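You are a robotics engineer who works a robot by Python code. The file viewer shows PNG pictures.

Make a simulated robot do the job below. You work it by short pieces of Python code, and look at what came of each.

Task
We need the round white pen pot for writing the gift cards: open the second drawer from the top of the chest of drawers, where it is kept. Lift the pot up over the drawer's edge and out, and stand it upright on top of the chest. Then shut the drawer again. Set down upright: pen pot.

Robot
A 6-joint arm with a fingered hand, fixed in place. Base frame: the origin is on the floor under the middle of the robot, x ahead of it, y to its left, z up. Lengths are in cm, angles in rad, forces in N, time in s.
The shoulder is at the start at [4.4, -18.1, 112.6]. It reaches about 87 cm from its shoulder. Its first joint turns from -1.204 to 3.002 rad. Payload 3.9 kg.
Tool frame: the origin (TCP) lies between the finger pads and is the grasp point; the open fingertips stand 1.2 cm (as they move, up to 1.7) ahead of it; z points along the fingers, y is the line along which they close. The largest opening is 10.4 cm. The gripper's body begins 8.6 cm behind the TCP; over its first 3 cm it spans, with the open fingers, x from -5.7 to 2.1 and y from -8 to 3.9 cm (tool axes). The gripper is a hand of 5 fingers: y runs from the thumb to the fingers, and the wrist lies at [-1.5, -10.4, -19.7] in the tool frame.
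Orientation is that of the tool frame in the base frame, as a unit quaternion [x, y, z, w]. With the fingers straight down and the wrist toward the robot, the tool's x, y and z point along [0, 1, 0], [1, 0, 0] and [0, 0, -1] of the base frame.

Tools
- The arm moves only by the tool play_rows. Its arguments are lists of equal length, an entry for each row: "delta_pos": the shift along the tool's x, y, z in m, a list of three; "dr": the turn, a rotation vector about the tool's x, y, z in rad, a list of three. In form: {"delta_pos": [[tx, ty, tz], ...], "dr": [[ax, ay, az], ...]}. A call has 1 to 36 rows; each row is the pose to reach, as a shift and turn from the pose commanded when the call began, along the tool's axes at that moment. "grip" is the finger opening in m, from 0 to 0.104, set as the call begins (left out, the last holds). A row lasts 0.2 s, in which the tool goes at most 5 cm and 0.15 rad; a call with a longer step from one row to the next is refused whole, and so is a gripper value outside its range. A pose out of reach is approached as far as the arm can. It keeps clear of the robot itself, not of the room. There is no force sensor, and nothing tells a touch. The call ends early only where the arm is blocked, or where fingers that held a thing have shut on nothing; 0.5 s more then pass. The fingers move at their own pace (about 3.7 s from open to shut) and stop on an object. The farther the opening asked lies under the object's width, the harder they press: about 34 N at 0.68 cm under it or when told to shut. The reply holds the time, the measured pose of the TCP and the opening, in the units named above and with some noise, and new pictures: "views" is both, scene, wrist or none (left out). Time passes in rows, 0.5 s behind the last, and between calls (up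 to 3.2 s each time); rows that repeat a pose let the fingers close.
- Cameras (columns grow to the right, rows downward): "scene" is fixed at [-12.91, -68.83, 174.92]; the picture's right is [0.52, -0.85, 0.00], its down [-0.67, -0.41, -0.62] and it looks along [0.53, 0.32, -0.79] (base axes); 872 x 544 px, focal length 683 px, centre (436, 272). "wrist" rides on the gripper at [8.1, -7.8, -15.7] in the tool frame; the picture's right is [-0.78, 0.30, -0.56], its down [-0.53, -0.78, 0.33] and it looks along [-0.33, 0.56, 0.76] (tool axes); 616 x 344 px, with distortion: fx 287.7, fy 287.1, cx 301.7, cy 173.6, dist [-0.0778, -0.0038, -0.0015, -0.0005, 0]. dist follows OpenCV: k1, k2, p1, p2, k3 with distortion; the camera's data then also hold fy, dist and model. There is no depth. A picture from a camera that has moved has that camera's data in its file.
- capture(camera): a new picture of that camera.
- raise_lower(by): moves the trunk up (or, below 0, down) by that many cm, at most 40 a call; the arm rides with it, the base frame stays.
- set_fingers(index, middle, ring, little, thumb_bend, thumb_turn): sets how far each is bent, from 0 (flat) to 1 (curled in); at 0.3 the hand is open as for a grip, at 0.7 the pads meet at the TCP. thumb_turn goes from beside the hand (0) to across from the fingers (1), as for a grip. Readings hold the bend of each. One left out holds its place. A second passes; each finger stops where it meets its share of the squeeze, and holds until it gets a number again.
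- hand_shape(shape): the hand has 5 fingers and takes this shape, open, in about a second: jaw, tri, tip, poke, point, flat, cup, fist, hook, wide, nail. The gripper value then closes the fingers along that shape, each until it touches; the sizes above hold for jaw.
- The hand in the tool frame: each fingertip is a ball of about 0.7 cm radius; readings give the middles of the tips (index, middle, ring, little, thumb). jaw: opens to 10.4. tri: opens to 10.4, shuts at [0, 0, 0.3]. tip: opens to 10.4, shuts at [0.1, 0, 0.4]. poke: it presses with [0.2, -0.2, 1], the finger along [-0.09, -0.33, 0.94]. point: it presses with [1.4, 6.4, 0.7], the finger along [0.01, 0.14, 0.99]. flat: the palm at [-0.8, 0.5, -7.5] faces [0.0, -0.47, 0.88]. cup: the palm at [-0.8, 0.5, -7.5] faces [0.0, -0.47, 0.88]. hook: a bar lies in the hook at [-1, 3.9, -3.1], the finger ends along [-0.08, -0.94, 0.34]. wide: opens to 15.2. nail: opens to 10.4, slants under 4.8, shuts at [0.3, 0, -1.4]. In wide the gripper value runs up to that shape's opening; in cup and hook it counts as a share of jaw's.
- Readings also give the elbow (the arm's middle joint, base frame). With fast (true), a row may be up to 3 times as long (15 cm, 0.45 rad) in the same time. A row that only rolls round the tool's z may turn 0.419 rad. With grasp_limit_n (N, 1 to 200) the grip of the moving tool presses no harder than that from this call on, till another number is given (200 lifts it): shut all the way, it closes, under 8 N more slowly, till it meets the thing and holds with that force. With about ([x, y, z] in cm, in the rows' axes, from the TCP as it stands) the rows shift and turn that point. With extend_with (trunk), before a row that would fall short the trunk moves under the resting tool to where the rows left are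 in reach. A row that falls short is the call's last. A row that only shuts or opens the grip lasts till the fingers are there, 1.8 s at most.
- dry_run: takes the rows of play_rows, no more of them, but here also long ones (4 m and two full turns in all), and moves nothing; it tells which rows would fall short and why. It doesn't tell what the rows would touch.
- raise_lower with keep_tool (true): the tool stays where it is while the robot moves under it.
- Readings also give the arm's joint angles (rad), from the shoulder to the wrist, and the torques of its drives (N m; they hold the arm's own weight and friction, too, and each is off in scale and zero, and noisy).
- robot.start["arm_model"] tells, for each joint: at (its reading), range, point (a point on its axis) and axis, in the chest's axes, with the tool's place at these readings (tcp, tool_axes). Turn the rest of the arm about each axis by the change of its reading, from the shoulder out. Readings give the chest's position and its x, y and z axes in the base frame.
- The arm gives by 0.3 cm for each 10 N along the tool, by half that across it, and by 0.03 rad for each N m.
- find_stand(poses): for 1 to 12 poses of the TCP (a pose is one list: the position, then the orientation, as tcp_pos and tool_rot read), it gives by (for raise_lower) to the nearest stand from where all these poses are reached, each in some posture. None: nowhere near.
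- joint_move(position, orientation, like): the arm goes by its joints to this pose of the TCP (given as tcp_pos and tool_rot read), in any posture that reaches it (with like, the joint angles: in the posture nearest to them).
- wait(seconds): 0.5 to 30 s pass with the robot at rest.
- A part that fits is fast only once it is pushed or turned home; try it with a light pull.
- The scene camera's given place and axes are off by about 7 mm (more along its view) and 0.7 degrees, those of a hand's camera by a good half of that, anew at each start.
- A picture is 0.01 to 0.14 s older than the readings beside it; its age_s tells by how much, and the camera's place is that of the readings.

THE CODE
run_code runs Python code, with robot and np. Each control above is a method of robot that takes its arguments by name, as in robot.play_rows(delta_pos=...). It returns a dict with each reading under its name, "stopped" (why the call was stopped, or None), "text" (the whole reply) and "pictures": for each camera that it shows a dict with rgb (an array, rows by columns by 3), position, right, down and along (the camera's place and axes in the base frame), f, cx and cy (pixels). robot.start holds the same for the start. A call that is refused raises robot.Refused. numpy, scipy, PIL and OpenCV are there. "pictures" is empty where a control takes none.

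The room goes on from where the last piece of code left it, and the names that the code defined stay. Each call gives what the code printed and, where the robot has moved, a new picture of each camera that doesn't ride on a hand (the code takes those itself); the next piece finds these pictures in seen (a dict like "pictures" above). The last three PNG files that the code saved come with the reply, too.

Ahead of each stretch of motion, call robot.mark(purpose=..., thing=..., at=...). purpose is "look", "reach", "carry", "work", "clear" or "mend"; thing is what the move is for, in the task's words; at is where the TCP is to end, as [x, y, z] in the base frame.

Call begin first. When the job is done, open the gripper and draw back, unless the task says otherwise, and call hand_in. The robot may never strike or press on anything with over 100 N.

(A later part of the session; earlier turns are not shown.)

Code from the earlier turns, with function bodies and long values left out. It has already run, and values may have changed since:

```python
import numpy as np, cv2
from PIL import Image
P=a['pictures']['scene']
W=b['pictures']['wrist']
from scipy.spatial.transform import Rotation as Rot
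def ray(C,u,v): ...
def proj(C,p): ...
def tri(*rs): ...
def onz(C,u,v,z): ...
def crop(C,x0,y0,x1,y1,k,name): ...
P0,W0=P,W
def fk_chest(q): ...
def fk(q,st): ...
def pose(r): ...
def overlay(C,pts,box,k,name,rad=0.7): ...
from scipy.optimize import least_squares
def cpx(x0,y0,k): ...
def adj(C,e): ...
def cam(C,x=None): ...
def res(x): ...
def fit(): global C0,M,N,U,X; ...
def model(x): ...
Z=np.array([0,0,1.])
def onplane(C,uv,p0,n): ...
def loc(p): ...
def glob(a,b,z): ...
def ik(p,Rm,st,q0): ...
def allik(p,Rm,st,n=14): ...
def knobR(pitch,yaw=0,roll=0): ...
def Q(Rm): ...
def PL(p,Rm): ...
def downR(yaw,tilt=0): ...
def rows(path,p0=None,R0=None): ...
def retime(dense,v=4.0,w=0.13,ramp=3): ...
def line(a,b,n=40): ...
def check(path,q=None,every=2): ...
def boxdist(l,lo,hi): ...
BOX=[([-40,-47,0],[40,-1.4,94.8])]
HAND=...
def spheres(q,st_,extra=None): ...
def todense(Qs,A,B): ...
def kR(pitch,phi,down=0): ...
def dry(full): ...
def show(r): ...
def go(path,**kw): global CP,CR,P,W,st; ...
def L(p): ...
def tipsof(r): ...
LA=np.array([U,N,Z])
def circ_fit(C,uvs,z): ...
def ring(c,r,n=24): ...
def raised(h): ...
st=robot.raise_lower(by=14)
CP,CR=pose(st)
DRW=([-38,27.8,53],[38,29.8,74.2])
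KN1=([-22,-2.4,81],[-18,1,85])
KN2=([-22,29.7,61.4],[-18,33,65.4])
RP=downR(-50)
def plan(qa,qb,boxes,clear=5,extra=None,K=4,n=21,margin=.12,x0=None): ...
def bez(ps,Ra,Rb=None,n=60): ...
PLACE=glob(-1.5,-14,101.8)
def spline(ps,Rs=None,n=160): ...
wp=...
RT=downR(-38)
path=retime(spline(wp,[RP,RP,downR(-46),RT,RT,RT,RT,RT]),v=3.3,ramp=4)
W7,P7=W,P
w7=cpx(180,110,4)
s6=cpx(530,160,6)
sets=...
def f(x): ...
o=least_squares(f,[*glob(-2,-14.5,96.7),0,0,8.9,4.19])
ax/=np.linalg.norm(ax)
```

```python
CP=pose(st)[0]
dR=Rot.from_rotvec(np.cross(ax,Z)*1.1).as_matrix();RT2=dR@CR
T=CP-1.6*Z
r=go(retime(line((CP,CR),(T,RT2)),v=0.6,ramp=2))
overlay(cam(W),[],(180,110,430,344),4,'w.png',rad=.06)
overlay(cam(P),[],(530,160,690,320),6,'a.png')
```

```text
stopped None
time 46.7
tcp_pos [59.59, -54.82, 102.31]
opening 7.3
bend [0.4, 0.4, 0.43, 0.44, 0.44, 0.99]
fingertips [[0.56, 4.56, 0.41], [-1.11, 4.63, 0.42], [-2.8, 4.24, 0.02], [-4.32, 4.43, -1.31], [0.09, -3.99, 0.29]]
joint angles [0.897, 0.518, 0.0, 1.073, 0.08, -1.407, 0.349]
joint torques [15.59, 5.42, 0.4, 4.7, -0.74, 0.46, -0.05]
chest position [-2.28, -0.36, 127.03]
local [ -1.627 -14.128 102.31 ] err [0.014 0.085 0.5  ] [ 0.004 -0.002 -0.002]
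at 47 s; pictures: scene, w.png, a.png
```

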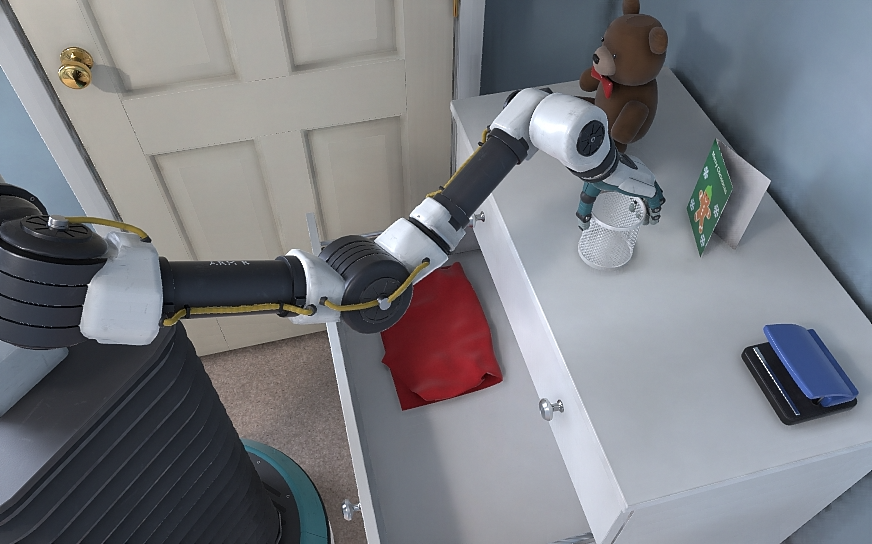

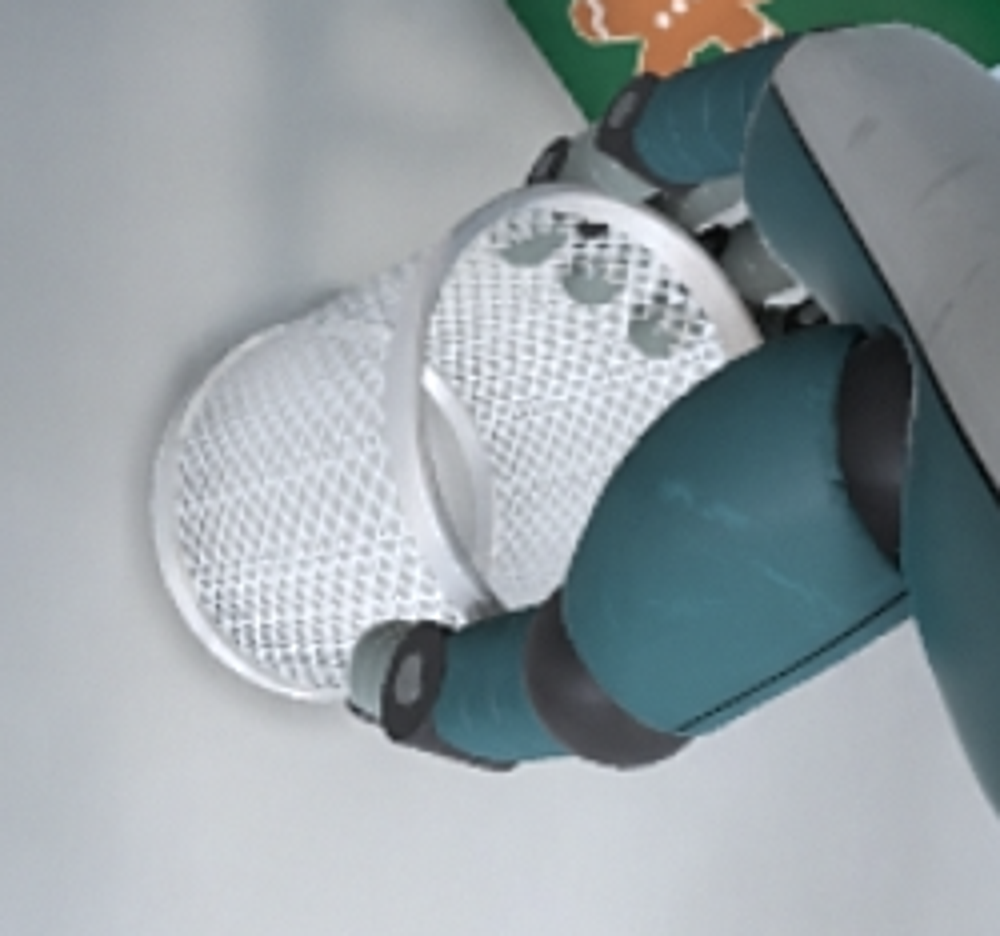

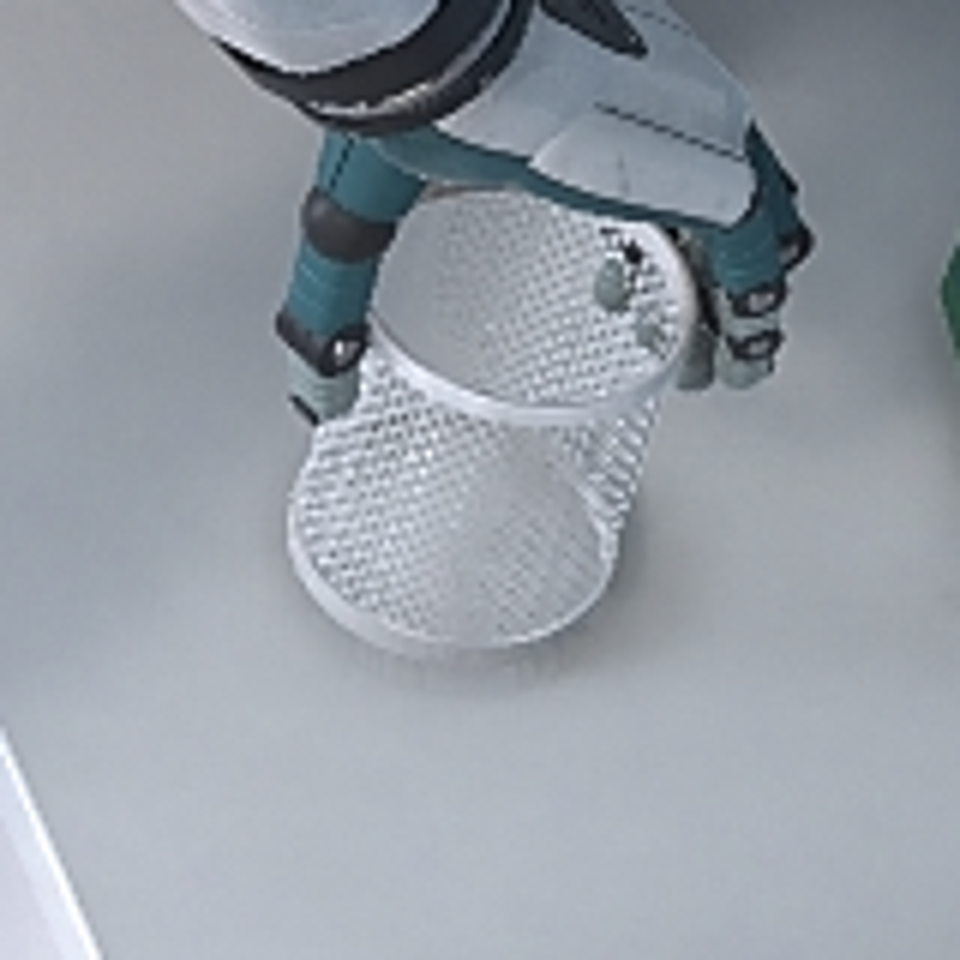

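```python
r=go([(CP-0.3*Z,CR)])
overlay(cam(P),[],(530,160,690,320),6,'a.png')
```

```text
stopped None
time 47.1
tcp_pos [59.58, -54.82, 102.28]
opening 7.29
bend [0.4, 0.4, 0.43, 0.44, 0.44, 0.99]
fingertips [[0.56, 4.56, 0.41], [-1.11, 4.63, 0.42], [-2.8, 4.24, 0.02], [-4.32, 4.43, -1.31], [0.09, -3.99, 0.29]]
joint angles [0.895, 0.518, 0.0, 1.075, 0.082, -1.401, 0.349]
joint torques [13.09, 5.77, 0.39, 3.55, -0.37, 0.13, -0.04]
chest position [-2.32, -0.33, 127.03]
local [ -1.634 -14.121 102.28 ] err [0.007 0.092 0.77 ] [-0.001 -0.    -0.002]
at 47 s; pictures: scene, a.png
```

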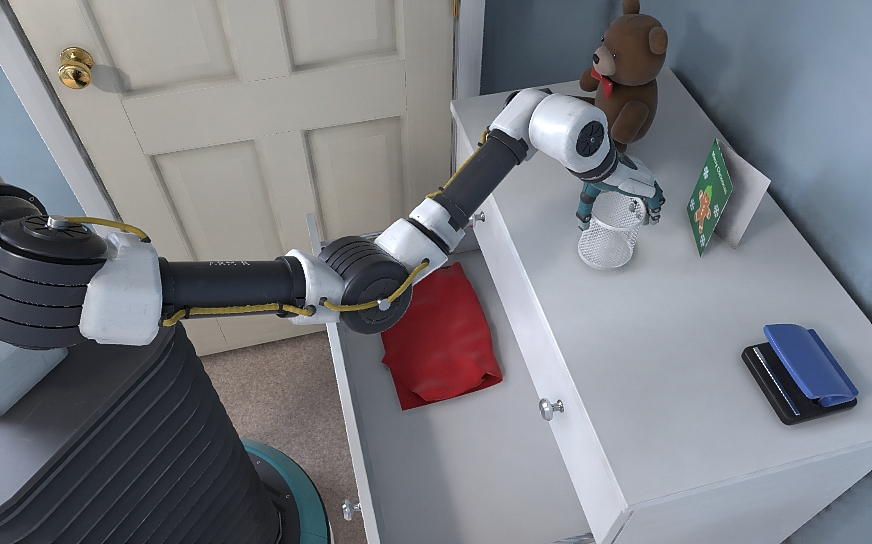

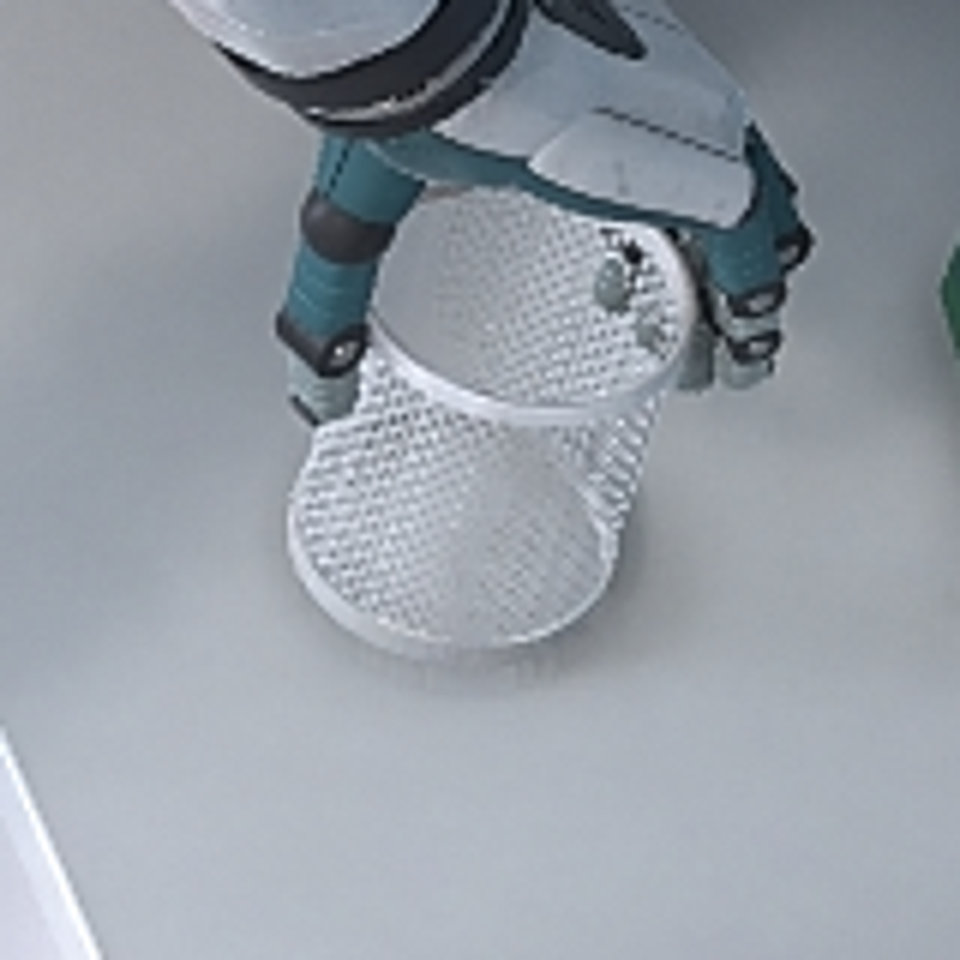

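```python
UP=CP+7.5*Z
POTT=([-6.5,-19,95],[2.2,-10,104.8])
for yaw,tilt,uu in [(-45,-12,-22)]:
    RS=downR(yaw,tilt);S0=glob(uu,39,68.7)
    qu,e=ik(UP,CR,st,st['joint angles']);q0,e0=ik(S0,RS,st,[-.8,0,0,1.9,-.8,-.6,1.1]);print(qu,e,q0,e0)
    push=retime(line((S0,RS),(glob(uu,4.3,68.7),RS)),v=2.5);check(push,q0,3)
Qs=plan(qu,q0,BOX+[DRW,POTT,KN1],clear=[4,3,3,4],margin=.14,K=5,n=27)
dn=line((CP,CR),(UP,CR),15)+todense(Qs,(UP,CR),(S0,RS))[1:]
path=retime(dn,v=4,ramp=3);print(len(path));check(path,every=1);print(dry(path+push[2::3]+push[-1:]))
```

```text
[ 1.029  0.528  0.     1.06   0.068 -1.509  0.296] 4.32695513541539e-14 [-1.008  0.146  0.     1.698 -1.449 -0.581  2.179] 3.8614849184782075e-14
0 tcp [-22.  38.  69.] q [-1.    0.16  1.7  -1.43 -0.58  2.16] e 0.0 elb [-39.  68. 107.] wr [-24.  53.  86.] cam [-14.  49.  82.]
3 tcp [-22.  32.  69.] q [-0.91  0.26  1.69 -1.19 -0.6   2.02] e 0.0 elb [-40.  64. 106.] wr [-24.  47.  86.] cam [-14.  43.  82.]
6 tcp [-22.  25.  69.] q [-0.79  0.39  1.65 -0.96 -0.61  1.89] e 0.0 elb [-40.  58. 104.] wr [-24.  40.  86.] cam [-14.  36.  82.]
9 tcp [-22.  18.  69.] q [-0.65  0.5   1.56 -0.76 -0.59  1.79] e 0.0 elb [-39.  53. 103.] wr [-24.  32.  86.] cam [-14.  29.  82.]
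12 tcp [-22.  11.  69.] q [-0.49  0.57  1.41 -0.59 -0.53  1.66] e 0.0 elb [-37.  48. 101.] wr [-24.  25.  86.] cam [-14.  22.  82.]
15 tcp [-22.   5.  69.] q [-0.32  0.59  1.24 -0.46 -0.46  1.5 ] e 0.0 elb [-34.  44. 100.] wr [-24.  19.  86.] cam [-14.  16.  82.]
16 tcp [-22.   4.  69.] q [-0.3   0.59  1.23 -0.44 -0.45  1.49] e 0.0 elb [-34.  44. 100.] wr [-24.  19.  86.] cam [-14.  15.  82.]
min clearance [3.7, 2.1, 2.9, 9.8]
28
0 tcp [ -2. -14. 102.] q [ 0.9   0.52  1.05  0.09 -1.39  0.34] e 0.0 elb [-11.  24. 111.] wr [ -4.  -4. 122.] cam [  6.  -5. 118.]
1 tcp [ -2. -14. 105.] q [ 0.94  0.53  1.06  0.09 -1.43  0.33] e 0.0 elb [-11.  24. 112.] wr [ -4.  -4. 124.] cam [  6.  -5. 120.]
2 tcp [ -2. -14. 108.] q [ 1.01  0.53  1.06  0.07 -1.49  0.3 ] e 0.0 elb [-10.  23. 114.] wr [ -4.  -4. 128.] cam [  6.  -5. 123.]
3 tcp [ -2. -13. 109.] q [ 0.94  0.52  1.18 -0.01 -1.54  0.36] e 0.0 elb [-11.  24. 112.] wr [ -3.  -2. 128.] cam [  7.  -4. 123.]
4 tcp [ -4. -11. 109.] q [ 0.82  0.51  1.36 -0.12 -1.58  0.45] e 0.0 elb [-12.  25. 109.] wr [ -2.   2. 127.] cam [  7.  -2. 122.]
5 tcp [ -5.  -8. 108.] q [ 0.68  0.51  1.54 -0.22 -1.61  0.53] e 0.0 elb [-14.  27. 106.] wr [ -2.   6. 125.] cam [  6.   2. 120.]
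6 tcp [ -7.  -5. 107.] q [ 0.51  0.52  1.72 -0.33 -1.63  0.61] e 0.0 elb [-17.  30. 103.] wr [ -2.  11. 122.] cam [  6.   5. 118.]
7 tcp [ -8.  -2. 106.] q [ 0.35  0.51  1.85 -0.43 -1.62  0.7 ] e 0.0 elb [-19.  33. 101.] wr [ -3.  15. 119.] cam [  5.   9. 115.]
8 tcp [-10.   1. 103.] q [ 0.22  0.49  1.92 -0.53 -1.61  0.78] e 0.0 elb [-21.  36.  99.] wr [ -3.  18. 116.] cam [  4.  11. 112.]
9 tcp [-11.   3. 101.] q [ 0.1   0.46  1.95 -0.62 -1.59  0.87] e 0.0 elb [-23.  39.  98.] wr [ -4.  20. 113.] cam [  3.  13. 108.]
10 tcp [-12.   5.  98.] q [-0.01  0.43  1.96 -0.71 -1.56  0.96] e 0.0 elb [-25.  42.  97.] wr [ -4.  22. 109.] cam [  2.  15. 105.]
11 tcp [-14.   8.  95.] q [-0.12  0.4   1.97 -0.79 -1.52  1.04] e 0.0 elb [-27.  45.  96.] wr [ -5.  25. 106.] cam [  1.  18. 102.]
12 tcp [-15.  10.  93.] q [-0.24  0.37  1.99 -0.86 -1.47  1.13] e 0.0 elb [-29.  48.  96.] wr [ -7.  28. 103.] cam [-0. 20. 99.]
13 tcp [-17.  13.  91.] q [-0.36  0.34  2.01 -0.93 -1.42  1.23] e 0.0 elb [-31.  51.  97.] wr [ -8.  31. 101.] cam [-2. 23. 97.]
14 tcp [-18.  16.  89.] q [-0.49  0.32  2.04 -0.99 -1.38  1.32] e 0.0 elb [-33.  55.  98.] wr [-10.  34.  99.] cam [-4. 27. 95.]
15 tcp [-20.  19.  88.] q [-0.61  0.29  2.05 -1.07 -1.34  1.43] e 0.0 elb [-35.  58. 100.] wr [-12.  37.  98.] cam [-6. 30. 94.]
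16 tcp [-22.  22.  86.] q [-0.72  0.27  2.04 -1.15 -1.31  1.55] e 0.0 elb [-36.  60. 101.] wr [-14.  40.  96.] cam [-7. 33. 92.]
17 tcp [-24.  25.  85.] q [-0.81  0.24  2.   -1.23 -1.28  1.67] e 0.0 elb [-37.  63. 103.] wr [-16.  43.  94.] cam [-9. 36. 90.]
18 tcp [-26.  28.  83.] q [-0.88  0.21  1.95 -1.32 -1.25  1.8 ] e 0.0 elb [-38.  65. 105.] wr [-18.  46.  92.] cam [-11.  38.  88.]
19 tcp [-28.  30.  81.] q [-0.94  0.17  1.87 -1.4  -1.22  1.92] e 0.0 elb [-38.  67. 106.] wr [-19.  49.  90.] cam [-13.  41.  86.]
20 tcp [-29.  33.  78.] q [-0.98  0.14  1.79 -1.47 -1.19  2.03] e 0.0 elb [-38.  68. 107.] wr [-21.  52.  88.] cam [-14.  44.  84.]
21 tcp [-30.  36.  76.] q [-1.01  0.11  1.71 -1.53 -1.13  2.13] e 0.0 elb [-38.  69. 107.] wr [-22.  54.  86.] cam [-16.  47.  82.]
22 tcp [-30.  38.  73.] q [-1.02  0.1   1.65 -1.57 -1.03  2.2 ] e 0.0 elb [-38.  70. 108.] wr [-23.  56.  85.] cam [-16.  49.  80.]
23 tcp [-29.  39.  71.] q [-1.02  0.1   1.63 -1.56 -0.9   2.23] e 0.0 elb [-38.  70. 108.] wr [-24.  56.  84.] cam [-16.  50.  80.]
24 tcp [-26.  39.  69.] q [-1.02  0.11  1.64 -1.53 -0.78  2.22] e 0.0 elb [-38.  69. 108.] wr [-24.  55.  85.] cam [-15.  50.  80.]
25 tcp [-24.  39.  69.] q [-1.01  0.13  1.67 -1.49 -0.67  2.2 ] e 0.0 elb [-38.  69. 108.] wr [-24.  54.  85.] cam [-15.  50.  81.]
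26 tcp [-23.  39.  69.] q [-1.01  0.14  1.69 -1.46 -0.61  2.19] e 0.0 elb [-39.  68. 108.] wr [-24.  54.  86.] cam [-14.  50.  82.]
27 tcp [-22.  39.  69.] q [-1.01  0.15  1.7  -1.45 -0.58  2.18] e 0.0 elb [-39.  68. 108.] wr [-24.  53.  86.] cam [-14.  50.  82.]
every row is in reach
at 47 s; pictures: scene
```

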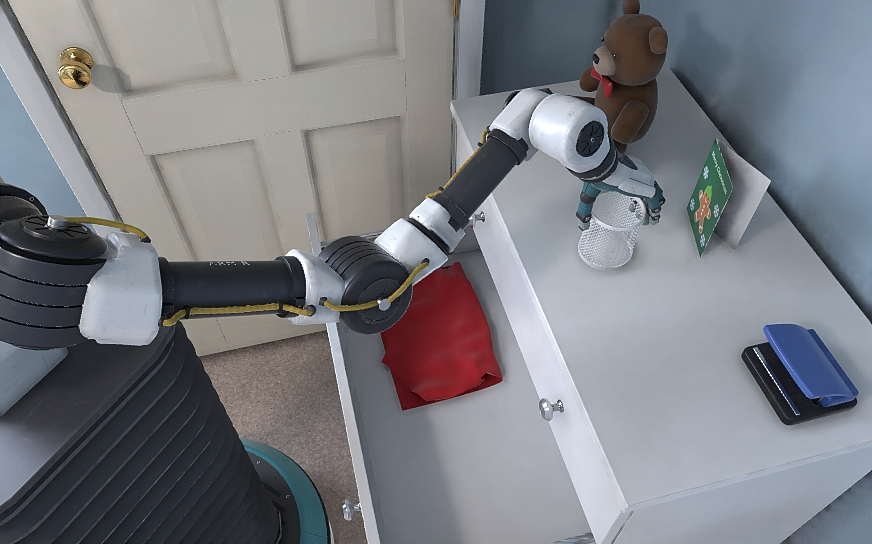

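```python
RS=downR(-42,-10);S0=glob(-20.5,39,69)
wp=[CP,CP+5.5*Z,glob(-1.8,-11,109.6),glob(-2,-4,108.8),glob(-3,5,102.5),glob(-6,13,93),glob(-12,24,83.5),glob(-18,34,78.5),glob(-20.2,38.6,74),S0]
Rs=[CR,CR,CR,RT,RT,downR(-39,-2),downR(-40,-6),downR(-41,-9),RS,RS]
dn=spline(wp,Rs)
path=retime(dn,v=3.8,ramp=3);print(len(path));check(path,every=1)
push=retime(line((S0,RS),(glob(-20.5,4.3,69),RS)),v=2.5)
print(dry(path+push[2::4]+push[-1:]))
H2=np.r_[HAND,[[.6,6.5,-1.6,.9],[-2.8,6.5,-1.6,.9]]]
for nm,(lo,hi) in dict(box=BOX[0],drw=DRW,kn1=KN1,kn2=KN2,pot=POTT).items():
    print(nm,np.array([(boxdist((p+H2[:,:3]@R_.T-C0)@LA.T,lo,hi)-H2[:,3]).min() for p,R_ in path]).round(1))
```

```text
25
0 tcp [ -2. -14. 102.] q [ 0.9   0.52  1.05  0.09 -1.39  0.34] e 0.0 elb [-11.  24. 111.] wr [ -4.  -4. 122.] cam [  6.  -5. 118.]
1 tcp [ -2. -14. 104.] q [ 0.94  0.53  1.06  0.09 -1.43  0.33] e 0.0 elb [-11.  24. 112.] wr [ -4.  -4. 124.] cam [  6.  -5. 120.]
2 tcp [ -2. -14. 108.] q [ 0.99  0.53  1.08  0.08 -1.49  0.31] e 0.0 elb [-11.  23. 113.] wr [ -4.  -4. 127.] cam [  6.  -5. 123.]
3 tcp [ -2. -11. 110.] q [ 0.92  0.55  1.28  0.11 -1.63  0.35] e 0.0 elb [-12.  24. 112.] wr [ -4.  -1. 129.] cam [  6.  -2. 125.]
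4 tcp [ -2.  -7. 109.] q [ 0.8   0.58  1.5   0.18 -1.73  0.44] e 0.0 elb [-14.  25. 109.] wr [ -4.   3. 129.] cam [  6.   1. 125.]
5 tcp [ -2.  -4. 109.] q [ 0.67  0.62  1.69  0.25 -1.8   0.54] e 0.0 elb [-17.  26. 108.] wr [ -5.   6. 128.] cam [  5.   5. 124.]
6 tcp [ -2.  -1. 107.] q [ 0.55  0.65  1.85  0.28 -1.84  0.64] e 0.0 elb [-19.  27. 106.] wr [ -5.  10. 127.] cam [  5.   8. 123.]
7 tcp [ -2.   2. 105.] q [ 0.42  0.67  1.97  0.29 -1.83  0.72] e 0.0 elb [-22.  29. 104.] wr [ -5.  12. 125.] cam [  5.  11. 121.]
8 tcp [ -3.   5. 103.] q [ 0.29  0.69  2.07  0.3  -1.8   0.8 ] e 0.0 elb [-25.  31. 103.] wr [ -6.  15. 122.] cam [  4.  14. 118.]
9 tcp [ -4.   7. 100.] q [ 0.15  0.71  2.16  0.27 -1.75  0.88] e 0.0 elb [-27.  33. 102.] wr [ -6.  18. 120.] cam [  3.  16. 116.]
10 tcp [-4. 10. 97.] q [ 0.02  0.7   2.21  0.21 -1.69  0.94] e 0.0 elb [-30.  36. 102.] wr [ -7.  20. 117.] cam [  3.  18. 113.]
11 tcp [-5. 12. 94.] q [-0.11  0.67  2.25  0.14 -1.62  0.98] e 0.0 elb [-32.  39. 101.] wr [ -8.  22. 114.] cam [  2.  21. 110.]
12 tcp [-7. 14. 92.] q [-0.24  0.63  2.28  0.05 -1.54  1.01] e 0.0 elb [-33.  42. 101.] wr [ -9.  25. 111.] cam [  1.  23. 107.]
13 tcp [-8. 17. 90.] q [-0.36  0.58  2.3  -0.06 -1.46  1.03] e 0.0 elb [-35.  45. 100.] wr [-10.  28. 109.] cam [ -1.  26. 105.]
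14 tcp [-9. 19. 87.] q [-0.47  0.51  2.31 -0.16 -1.36  1.04] e 0.0 elb [-36.  49. 100.] wr [-12.  31. 106.] cam [ -2.  29. 102.]
15 tcp [-11.  22.  85.] q [-0.58  0.44  2.31 -0.27 -1.25  1.06] e 0.0 elb [-37.  53. 101.] wr [-13.  34. 104.] cam [ -3.  31. 100.]
16 tcp [-12.  24.  83.] q [-0.69  0.36  2.29 -0.38 -1.13  1.09] e 0.0 elb [-38.  57. 102.] wr [-15.  37. 102.] cam [-5. 34. 98.]
17 tcp [-14.  27.  82.] q [-0.8   0.29  2.28 -0.49 -1.01  1.14] e 0.0 elb [-38.  61. 103.] wr [-16.  40. 100.] cam [-7. 37. 97.]
18 tcp [-16.  30.  81.] q [-0.91  0.24  2.25 -0.61 -0.89  1.23] e 0.0 elb [-39.  64. 106.] wr [-18.  43.  99.] cam [-8. 40. 95.]
19 tcp [-17.  33.  79.] q [-1.01  0.19  2.19 -0.76 -0.77  1.36] e 0.0 elb [-40.  67. 108.] wr [-20.  46.  97.] cam [-10.  44.  94.]
20 tcp [-19.  36.  77.] q [-1.07  0.15  2.1  -0.94 -0.66  1.54] e 0.0 elb [-40.  69. 109.] wr [-21.  49.  95.] cam [-11.  46.  92.]
21 tcp [-20.  38.  75.] q [-1.1   0.12  1.99 -1.14 -0.59  1.76] e 0.0 elb [-39.  70. 110.] wr [-22.  52.  93.] cam [-12.  49.  89.]
22 tcp [-20.  39.  72.] q [-1.06  0.13  1.86 -1.27 -0.56  1.92] e 0.0 elb [-39.  69. 109.] wr [-23.  52.  90.] cam [-13.  50.  86.]
23 tcp [-20.  39.  70.] q [-1.02  0.13  1.77 -1.34 -0.54  2.01] e 0.0 elb [-39.  69. 108.] wr [-23.  53.  87.] cam [-13.  50.  84.]
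24 tcp [-20.  39.  69.] q [-1.    0.13  1.74 -1.37 -0.53  2.04] e 0.0 elb [-38.  69. 107.] wr [-23.  53.  87.] cam [-13.  50.  83.]
every row is in reach
box [ 6.2  8.3 11.5 13.5 13.2 12.7 11.2  8.9  6.5  4.8  4.3  5.6  7.9 10.4
 12.9 15.5 18.3 21.2 24.1 27.  29.8 32.4 33.1 33.2 33.2]
drw [44.6 45.9 47.9 47.2 44.6 41.9 38.8 35.4 31.9 28.4 24.8 21.3 17.9 14.7
 11.8  9.3  7.3  6.5  6.8  4.6  2.8  2.   1.9  2.   2. ]
kn1 [22.9 24.4 26.9 28.  27.6 27.1 25.5 23.2 20.9 18.4 15.9 13.9 12.6 12.2
 12.8 14.2 16.3 18.8 21.7 24.6 27.5 30.2 31.4 31.9 32.2]
kn2 [54.1 55.5 57.6 57.2 54.9 52.5 49.6 46.3 42.9 39.4 35.9 32.3 28.9 25.5
 22.3 19.4 16.9 15.  13.6 13.  11.6  9.3  6.2  4.2  3.3]
pot [-0.  -0.   1.6  3.5  3.2  2.7  3.   4.9  7.2  9.7 11.9 14.1 16.7 19.5
 22.5 25.7 29.  32.4 35.9 39.4 42.9 46.3 48.2 49.2 49.5]
at 47 s; pictures: scene
```

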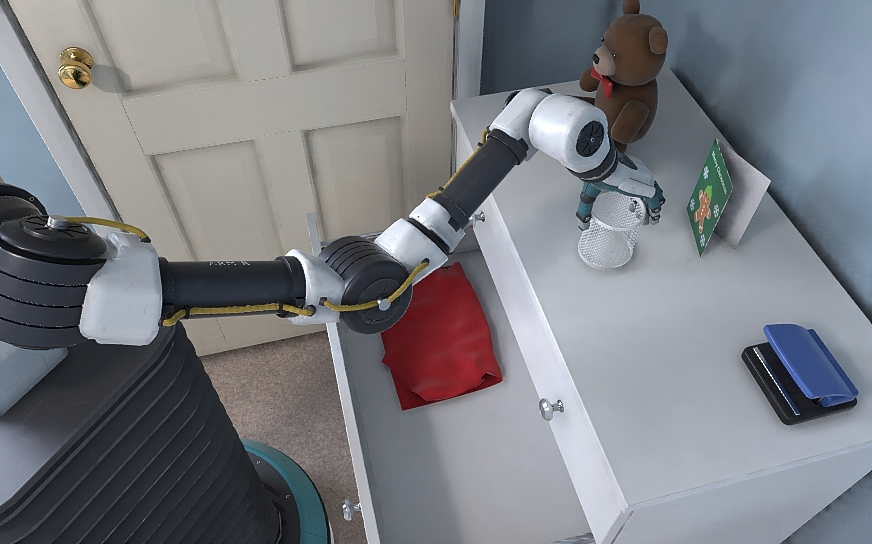

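```python
robot.mark(purpose='clear',thing='pen pot',at=L(wp[2]))
y=CR[:,1]
r=go([(CP+0.2*Z,CR),(CP+0.45*Z,CR),(CP+0.6*Z+0.15*y,CR),(CP+0.8*Z+0.25*y,CR)],grip=0.104)
overlay(cam(W),[],(180,110,430,344),4,'w.png',rad=.06)
overlay(cam(P),[],(530,160,690,320),6,'a.png')
```

```text
stopped None
time 48.4
tcp_pos [59.92, -54.81, 102.52]
opening 9.91
bend [0.3, 0.3, 0.3, 0.3, 0.33, 0.97]
fingertips [[0.57, 5.84, 0.26], [-1.12, 5.92, 0.44], [-2.77, 6.0, 0.02], [-4.29, 5.72, -1.87], [0.1, -5.95, 0.19]]
joint angles [0.913, 0.515, 0.0, 1.059, 0.077, -1.407, 0.342]
joint torques [16.62, 6.45, 0.41, 6.38, -1.08, 0.62, 0.0]
chest position [-2.23, -0.4, 127.02]
local [ -1.386 -14.354 102.52 ] err [0.224 0.107 0.21 ] [ 0.006 -0.001 -0.002]
at 48 s; pictures: scene, w.png, a.png
```

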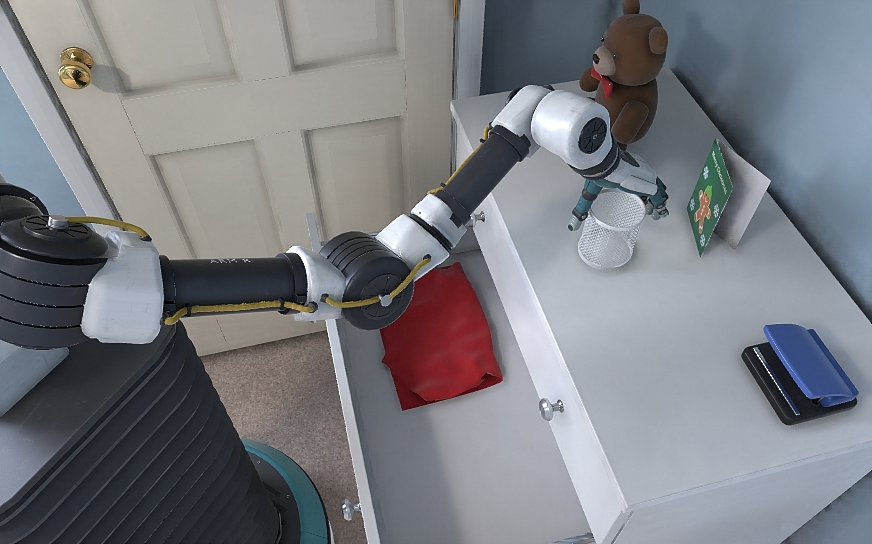

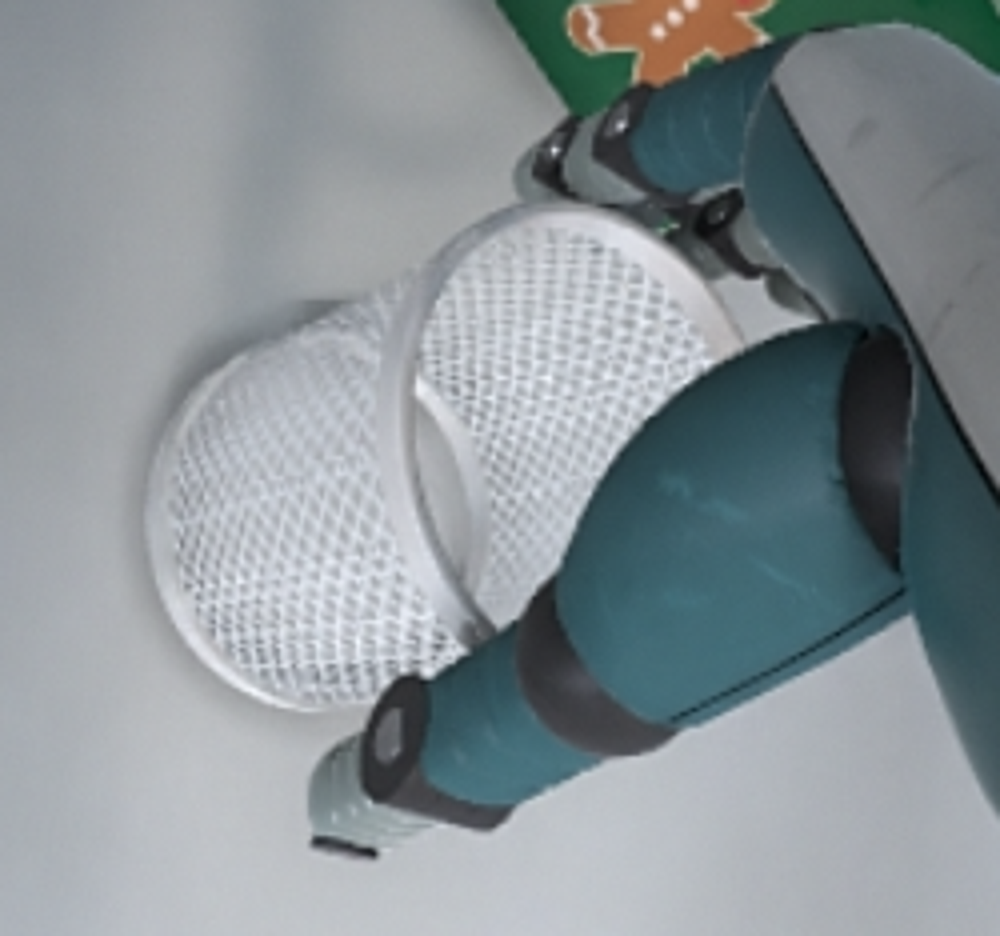

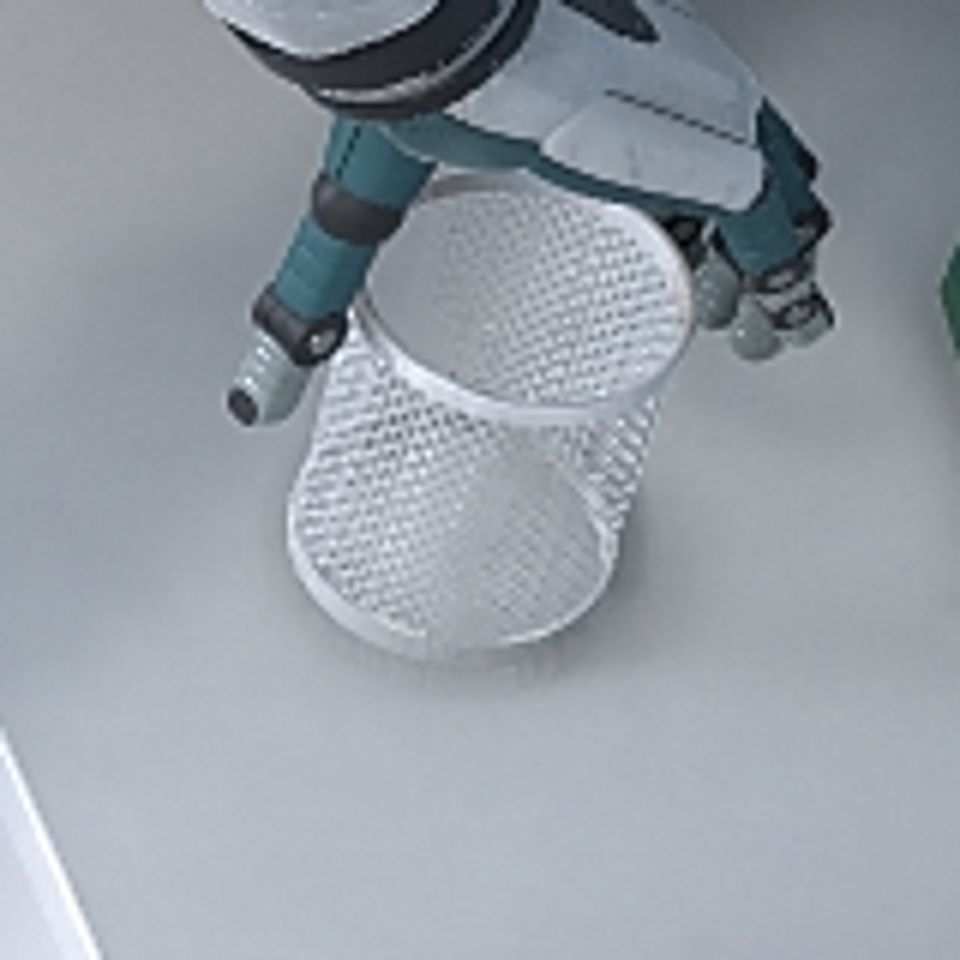

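```python
CP=pose(st)[0]
wp[0]=CP;wp[1]=CP+4.8*Z;wp[2]=glob(-1.8,-11,110);wp[3]=glob(-2,-4,109.2)
path=retime(spline(wp,Rs),v=3.8,ramp=3)
robot.mark(purpose='reach',thing='front of the second drawer',at=L(S0))
r=go(path)
overlay(cam(W),[M['R2']+31.9*N],(0,0,616,344),2,'w.png')
overlay(cam(P),[],(200,380,420,544),5,'a.png')
print([loc(t) for t in tipsof(st)])
```

```text
stopped None
time 54.3
tcp_pos [8.69, -30.48, 69.2]
opening 10.39
bend [0.3, 0.3, 0.3, 0.3, 0.3, 0.97]
fingertips [[0.57, 5.84, 0.26], [-1.12, 5.92, 0.44], [-2.77, 6.0, 0.02], [-4.29, 5.72, -1.87], [0.01, -5.92, 0.2]]
joint angles [-1.005, 0.113, 0.0, 1.763, -1.34, -0.539, 1.979]
joint torques [-6.72, 0.66, 0.42, 4.64, -0.47, -0.35, -0.08]
chest position [-2.79, -0.4, 126.99]
local [-20.416  39.072  69.2  ] err [0.084 0.072 0.2  ] [ 0.004 -0.006 -0.   ]
[array([-19.543,  33.31 ,  69.932]), array([-21.226,  33.113,  69.778]), array([-22.871,  33.021,  70.215]), array([-24.409,  33.539,  72.039]), array([-20.713,  44.864,  67.998])]
at 54 s; pictures: scene, w.png, a.png
```

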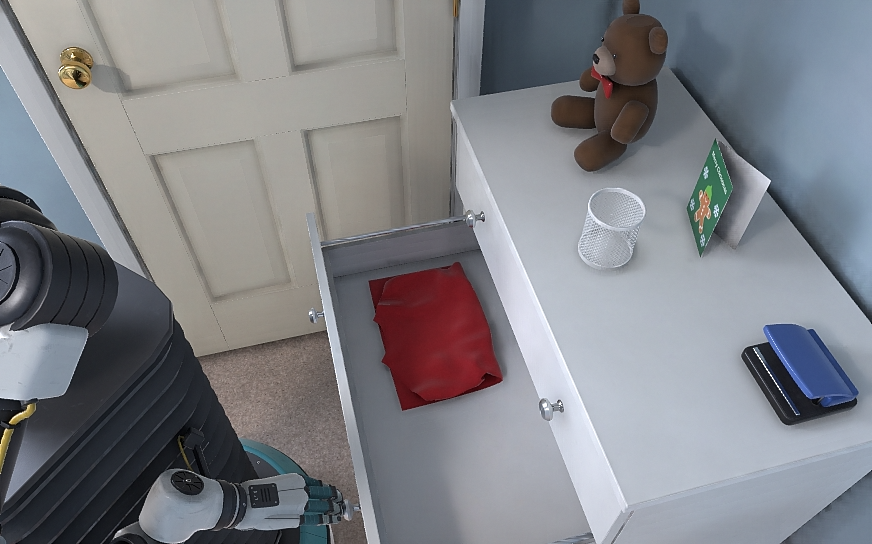

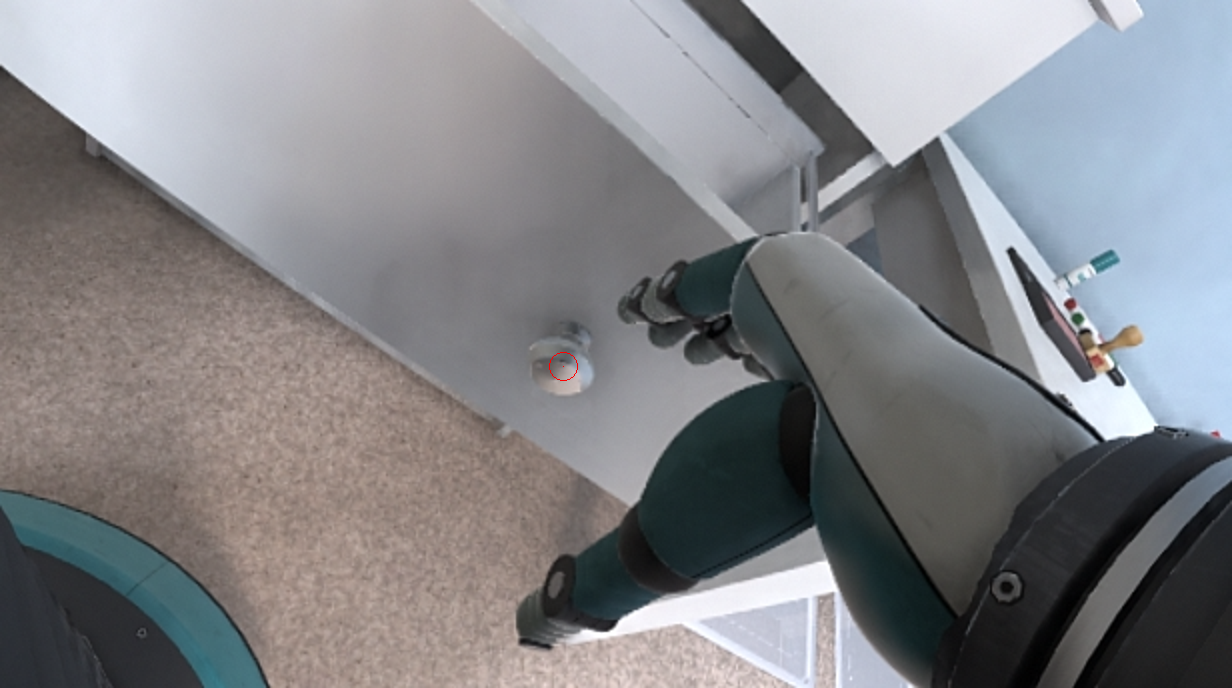

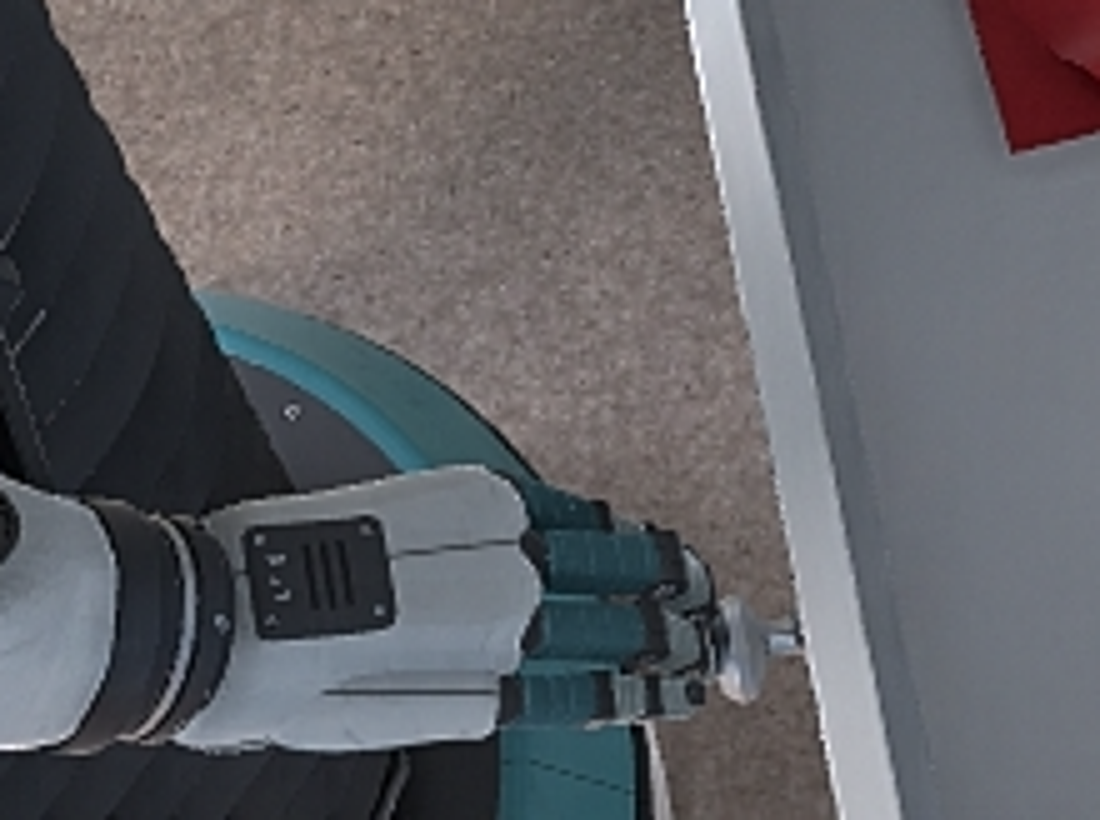

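```python
E=glob(-20.5,6.0,68.7)
robot.mark(purpose='work',thing='second drawer',at=L(glob(-20.5,4.5,68.7)))
r=go(retime(line((CP,CR),(E,RS)),v=2.2,ramp=5))
overlay(cam(W),[M['R2'],M['R3']],(0,0,616,344),2,'w.png')
overlay(cam(P),[M['L2'],M['L2']+N,M['L2']+2*N],(430,170,520,310),8,'a.png',rad=.1)
```

```text
stopped None
time 58.7
tcp_pos [31.99, -54.04, 69.05]
opening 10.4
bend [0.3, 0.29, 0.3, 0.3, 0.3, 0.97]
fingertips [[0.57, 5.84, 0.26], [-1.09, 5.97, 0.45], [-2.77, 6.0, 0.02], [-4.29, 5.72, -1.87], [0.01, -5.92, 0.2]]
joint angles [-0.339, 0.586, 0.0, 1.337, -0.344, -0.504, 1.354]
joint torques [3.53, 11.15, 0.45, 4.48, -0.82, 0.2, -0.08]
chest position [-2.58, -0.47, 127.04]
local [-20.595   5.937  69.05 ] err [-0.095 -0.063  0.35 ] [-0.    -0.001  0.   ]
at 59 s; pictures: scene, w.png, a.png
```

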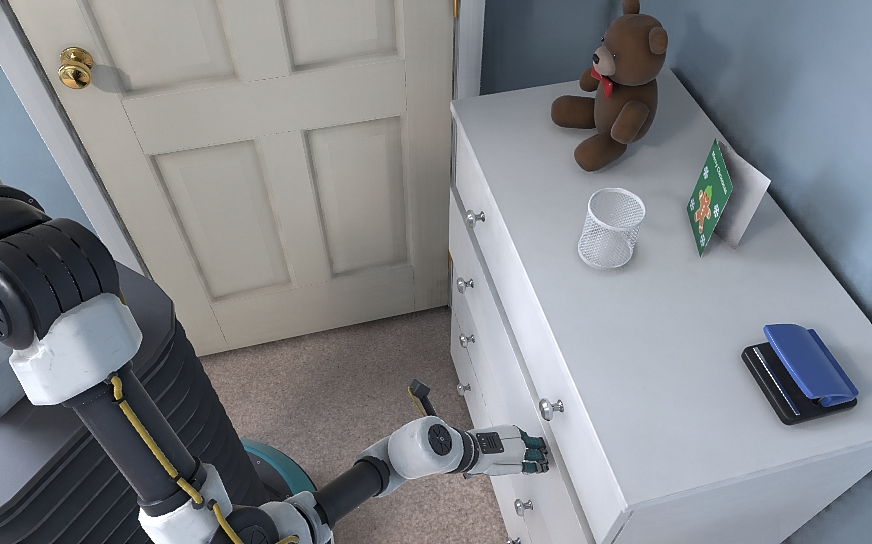

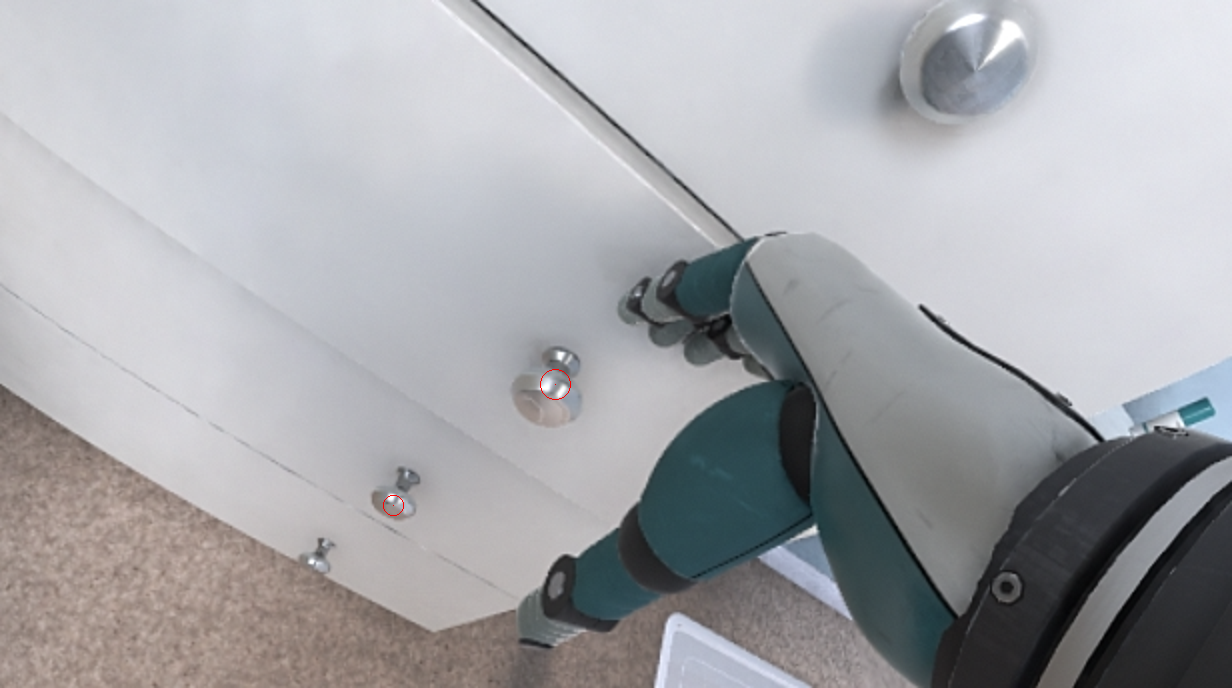

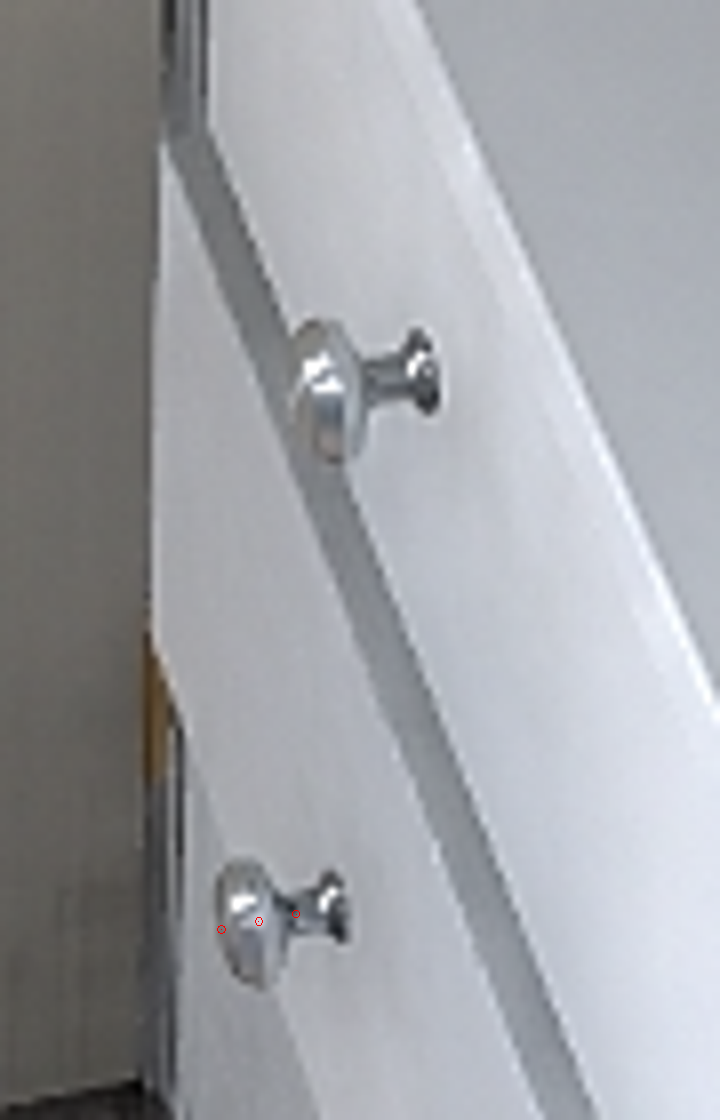

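```python
r=go([(CP-N*d,RS) for d in(0.4,0.85,1.25,1.45)])
overlay(cam(W),[M['R2'],M['R3']],(0,0,616,344),2,'w.png')
Image.fromarray(np.hstack([P0['rgb'][170:310,430:520],P['rgb'][170:310,430:520]])).resize((1260,980),Image.BICUBIC).save('a.png')
```

```text
stopped None
time 59.8
tcp_pos [32.9, -55.08, 68.77]
opening 10.35
bend [0.3, 0.31, 0.3, 0.3, 0.3, 0.97]
fingertips [[0.57, 5.84, 0.26], [-1.12, 5.88, 0.43], [-2.77, 6.0, 0.02], [-4.29, 5.72, -1.87], [0.01, -5.92, 0.2]]
joint angles [-0.293, 0.59, 0.0, 1.286, -0.311, -0.485, 1.311]
joint torques [4.17, 10.93, 0.39, 3.69, -0.91, 0.33, -0.01]
chest position [-2.61, -0.42, 127.04]
local [-20.686   4.558  68.77 ] err [-0.186  0.008  0.07 ] [-0.001 -0.004 -0.   ]
at 60 s; pictures: scene, w.png, a.png
```

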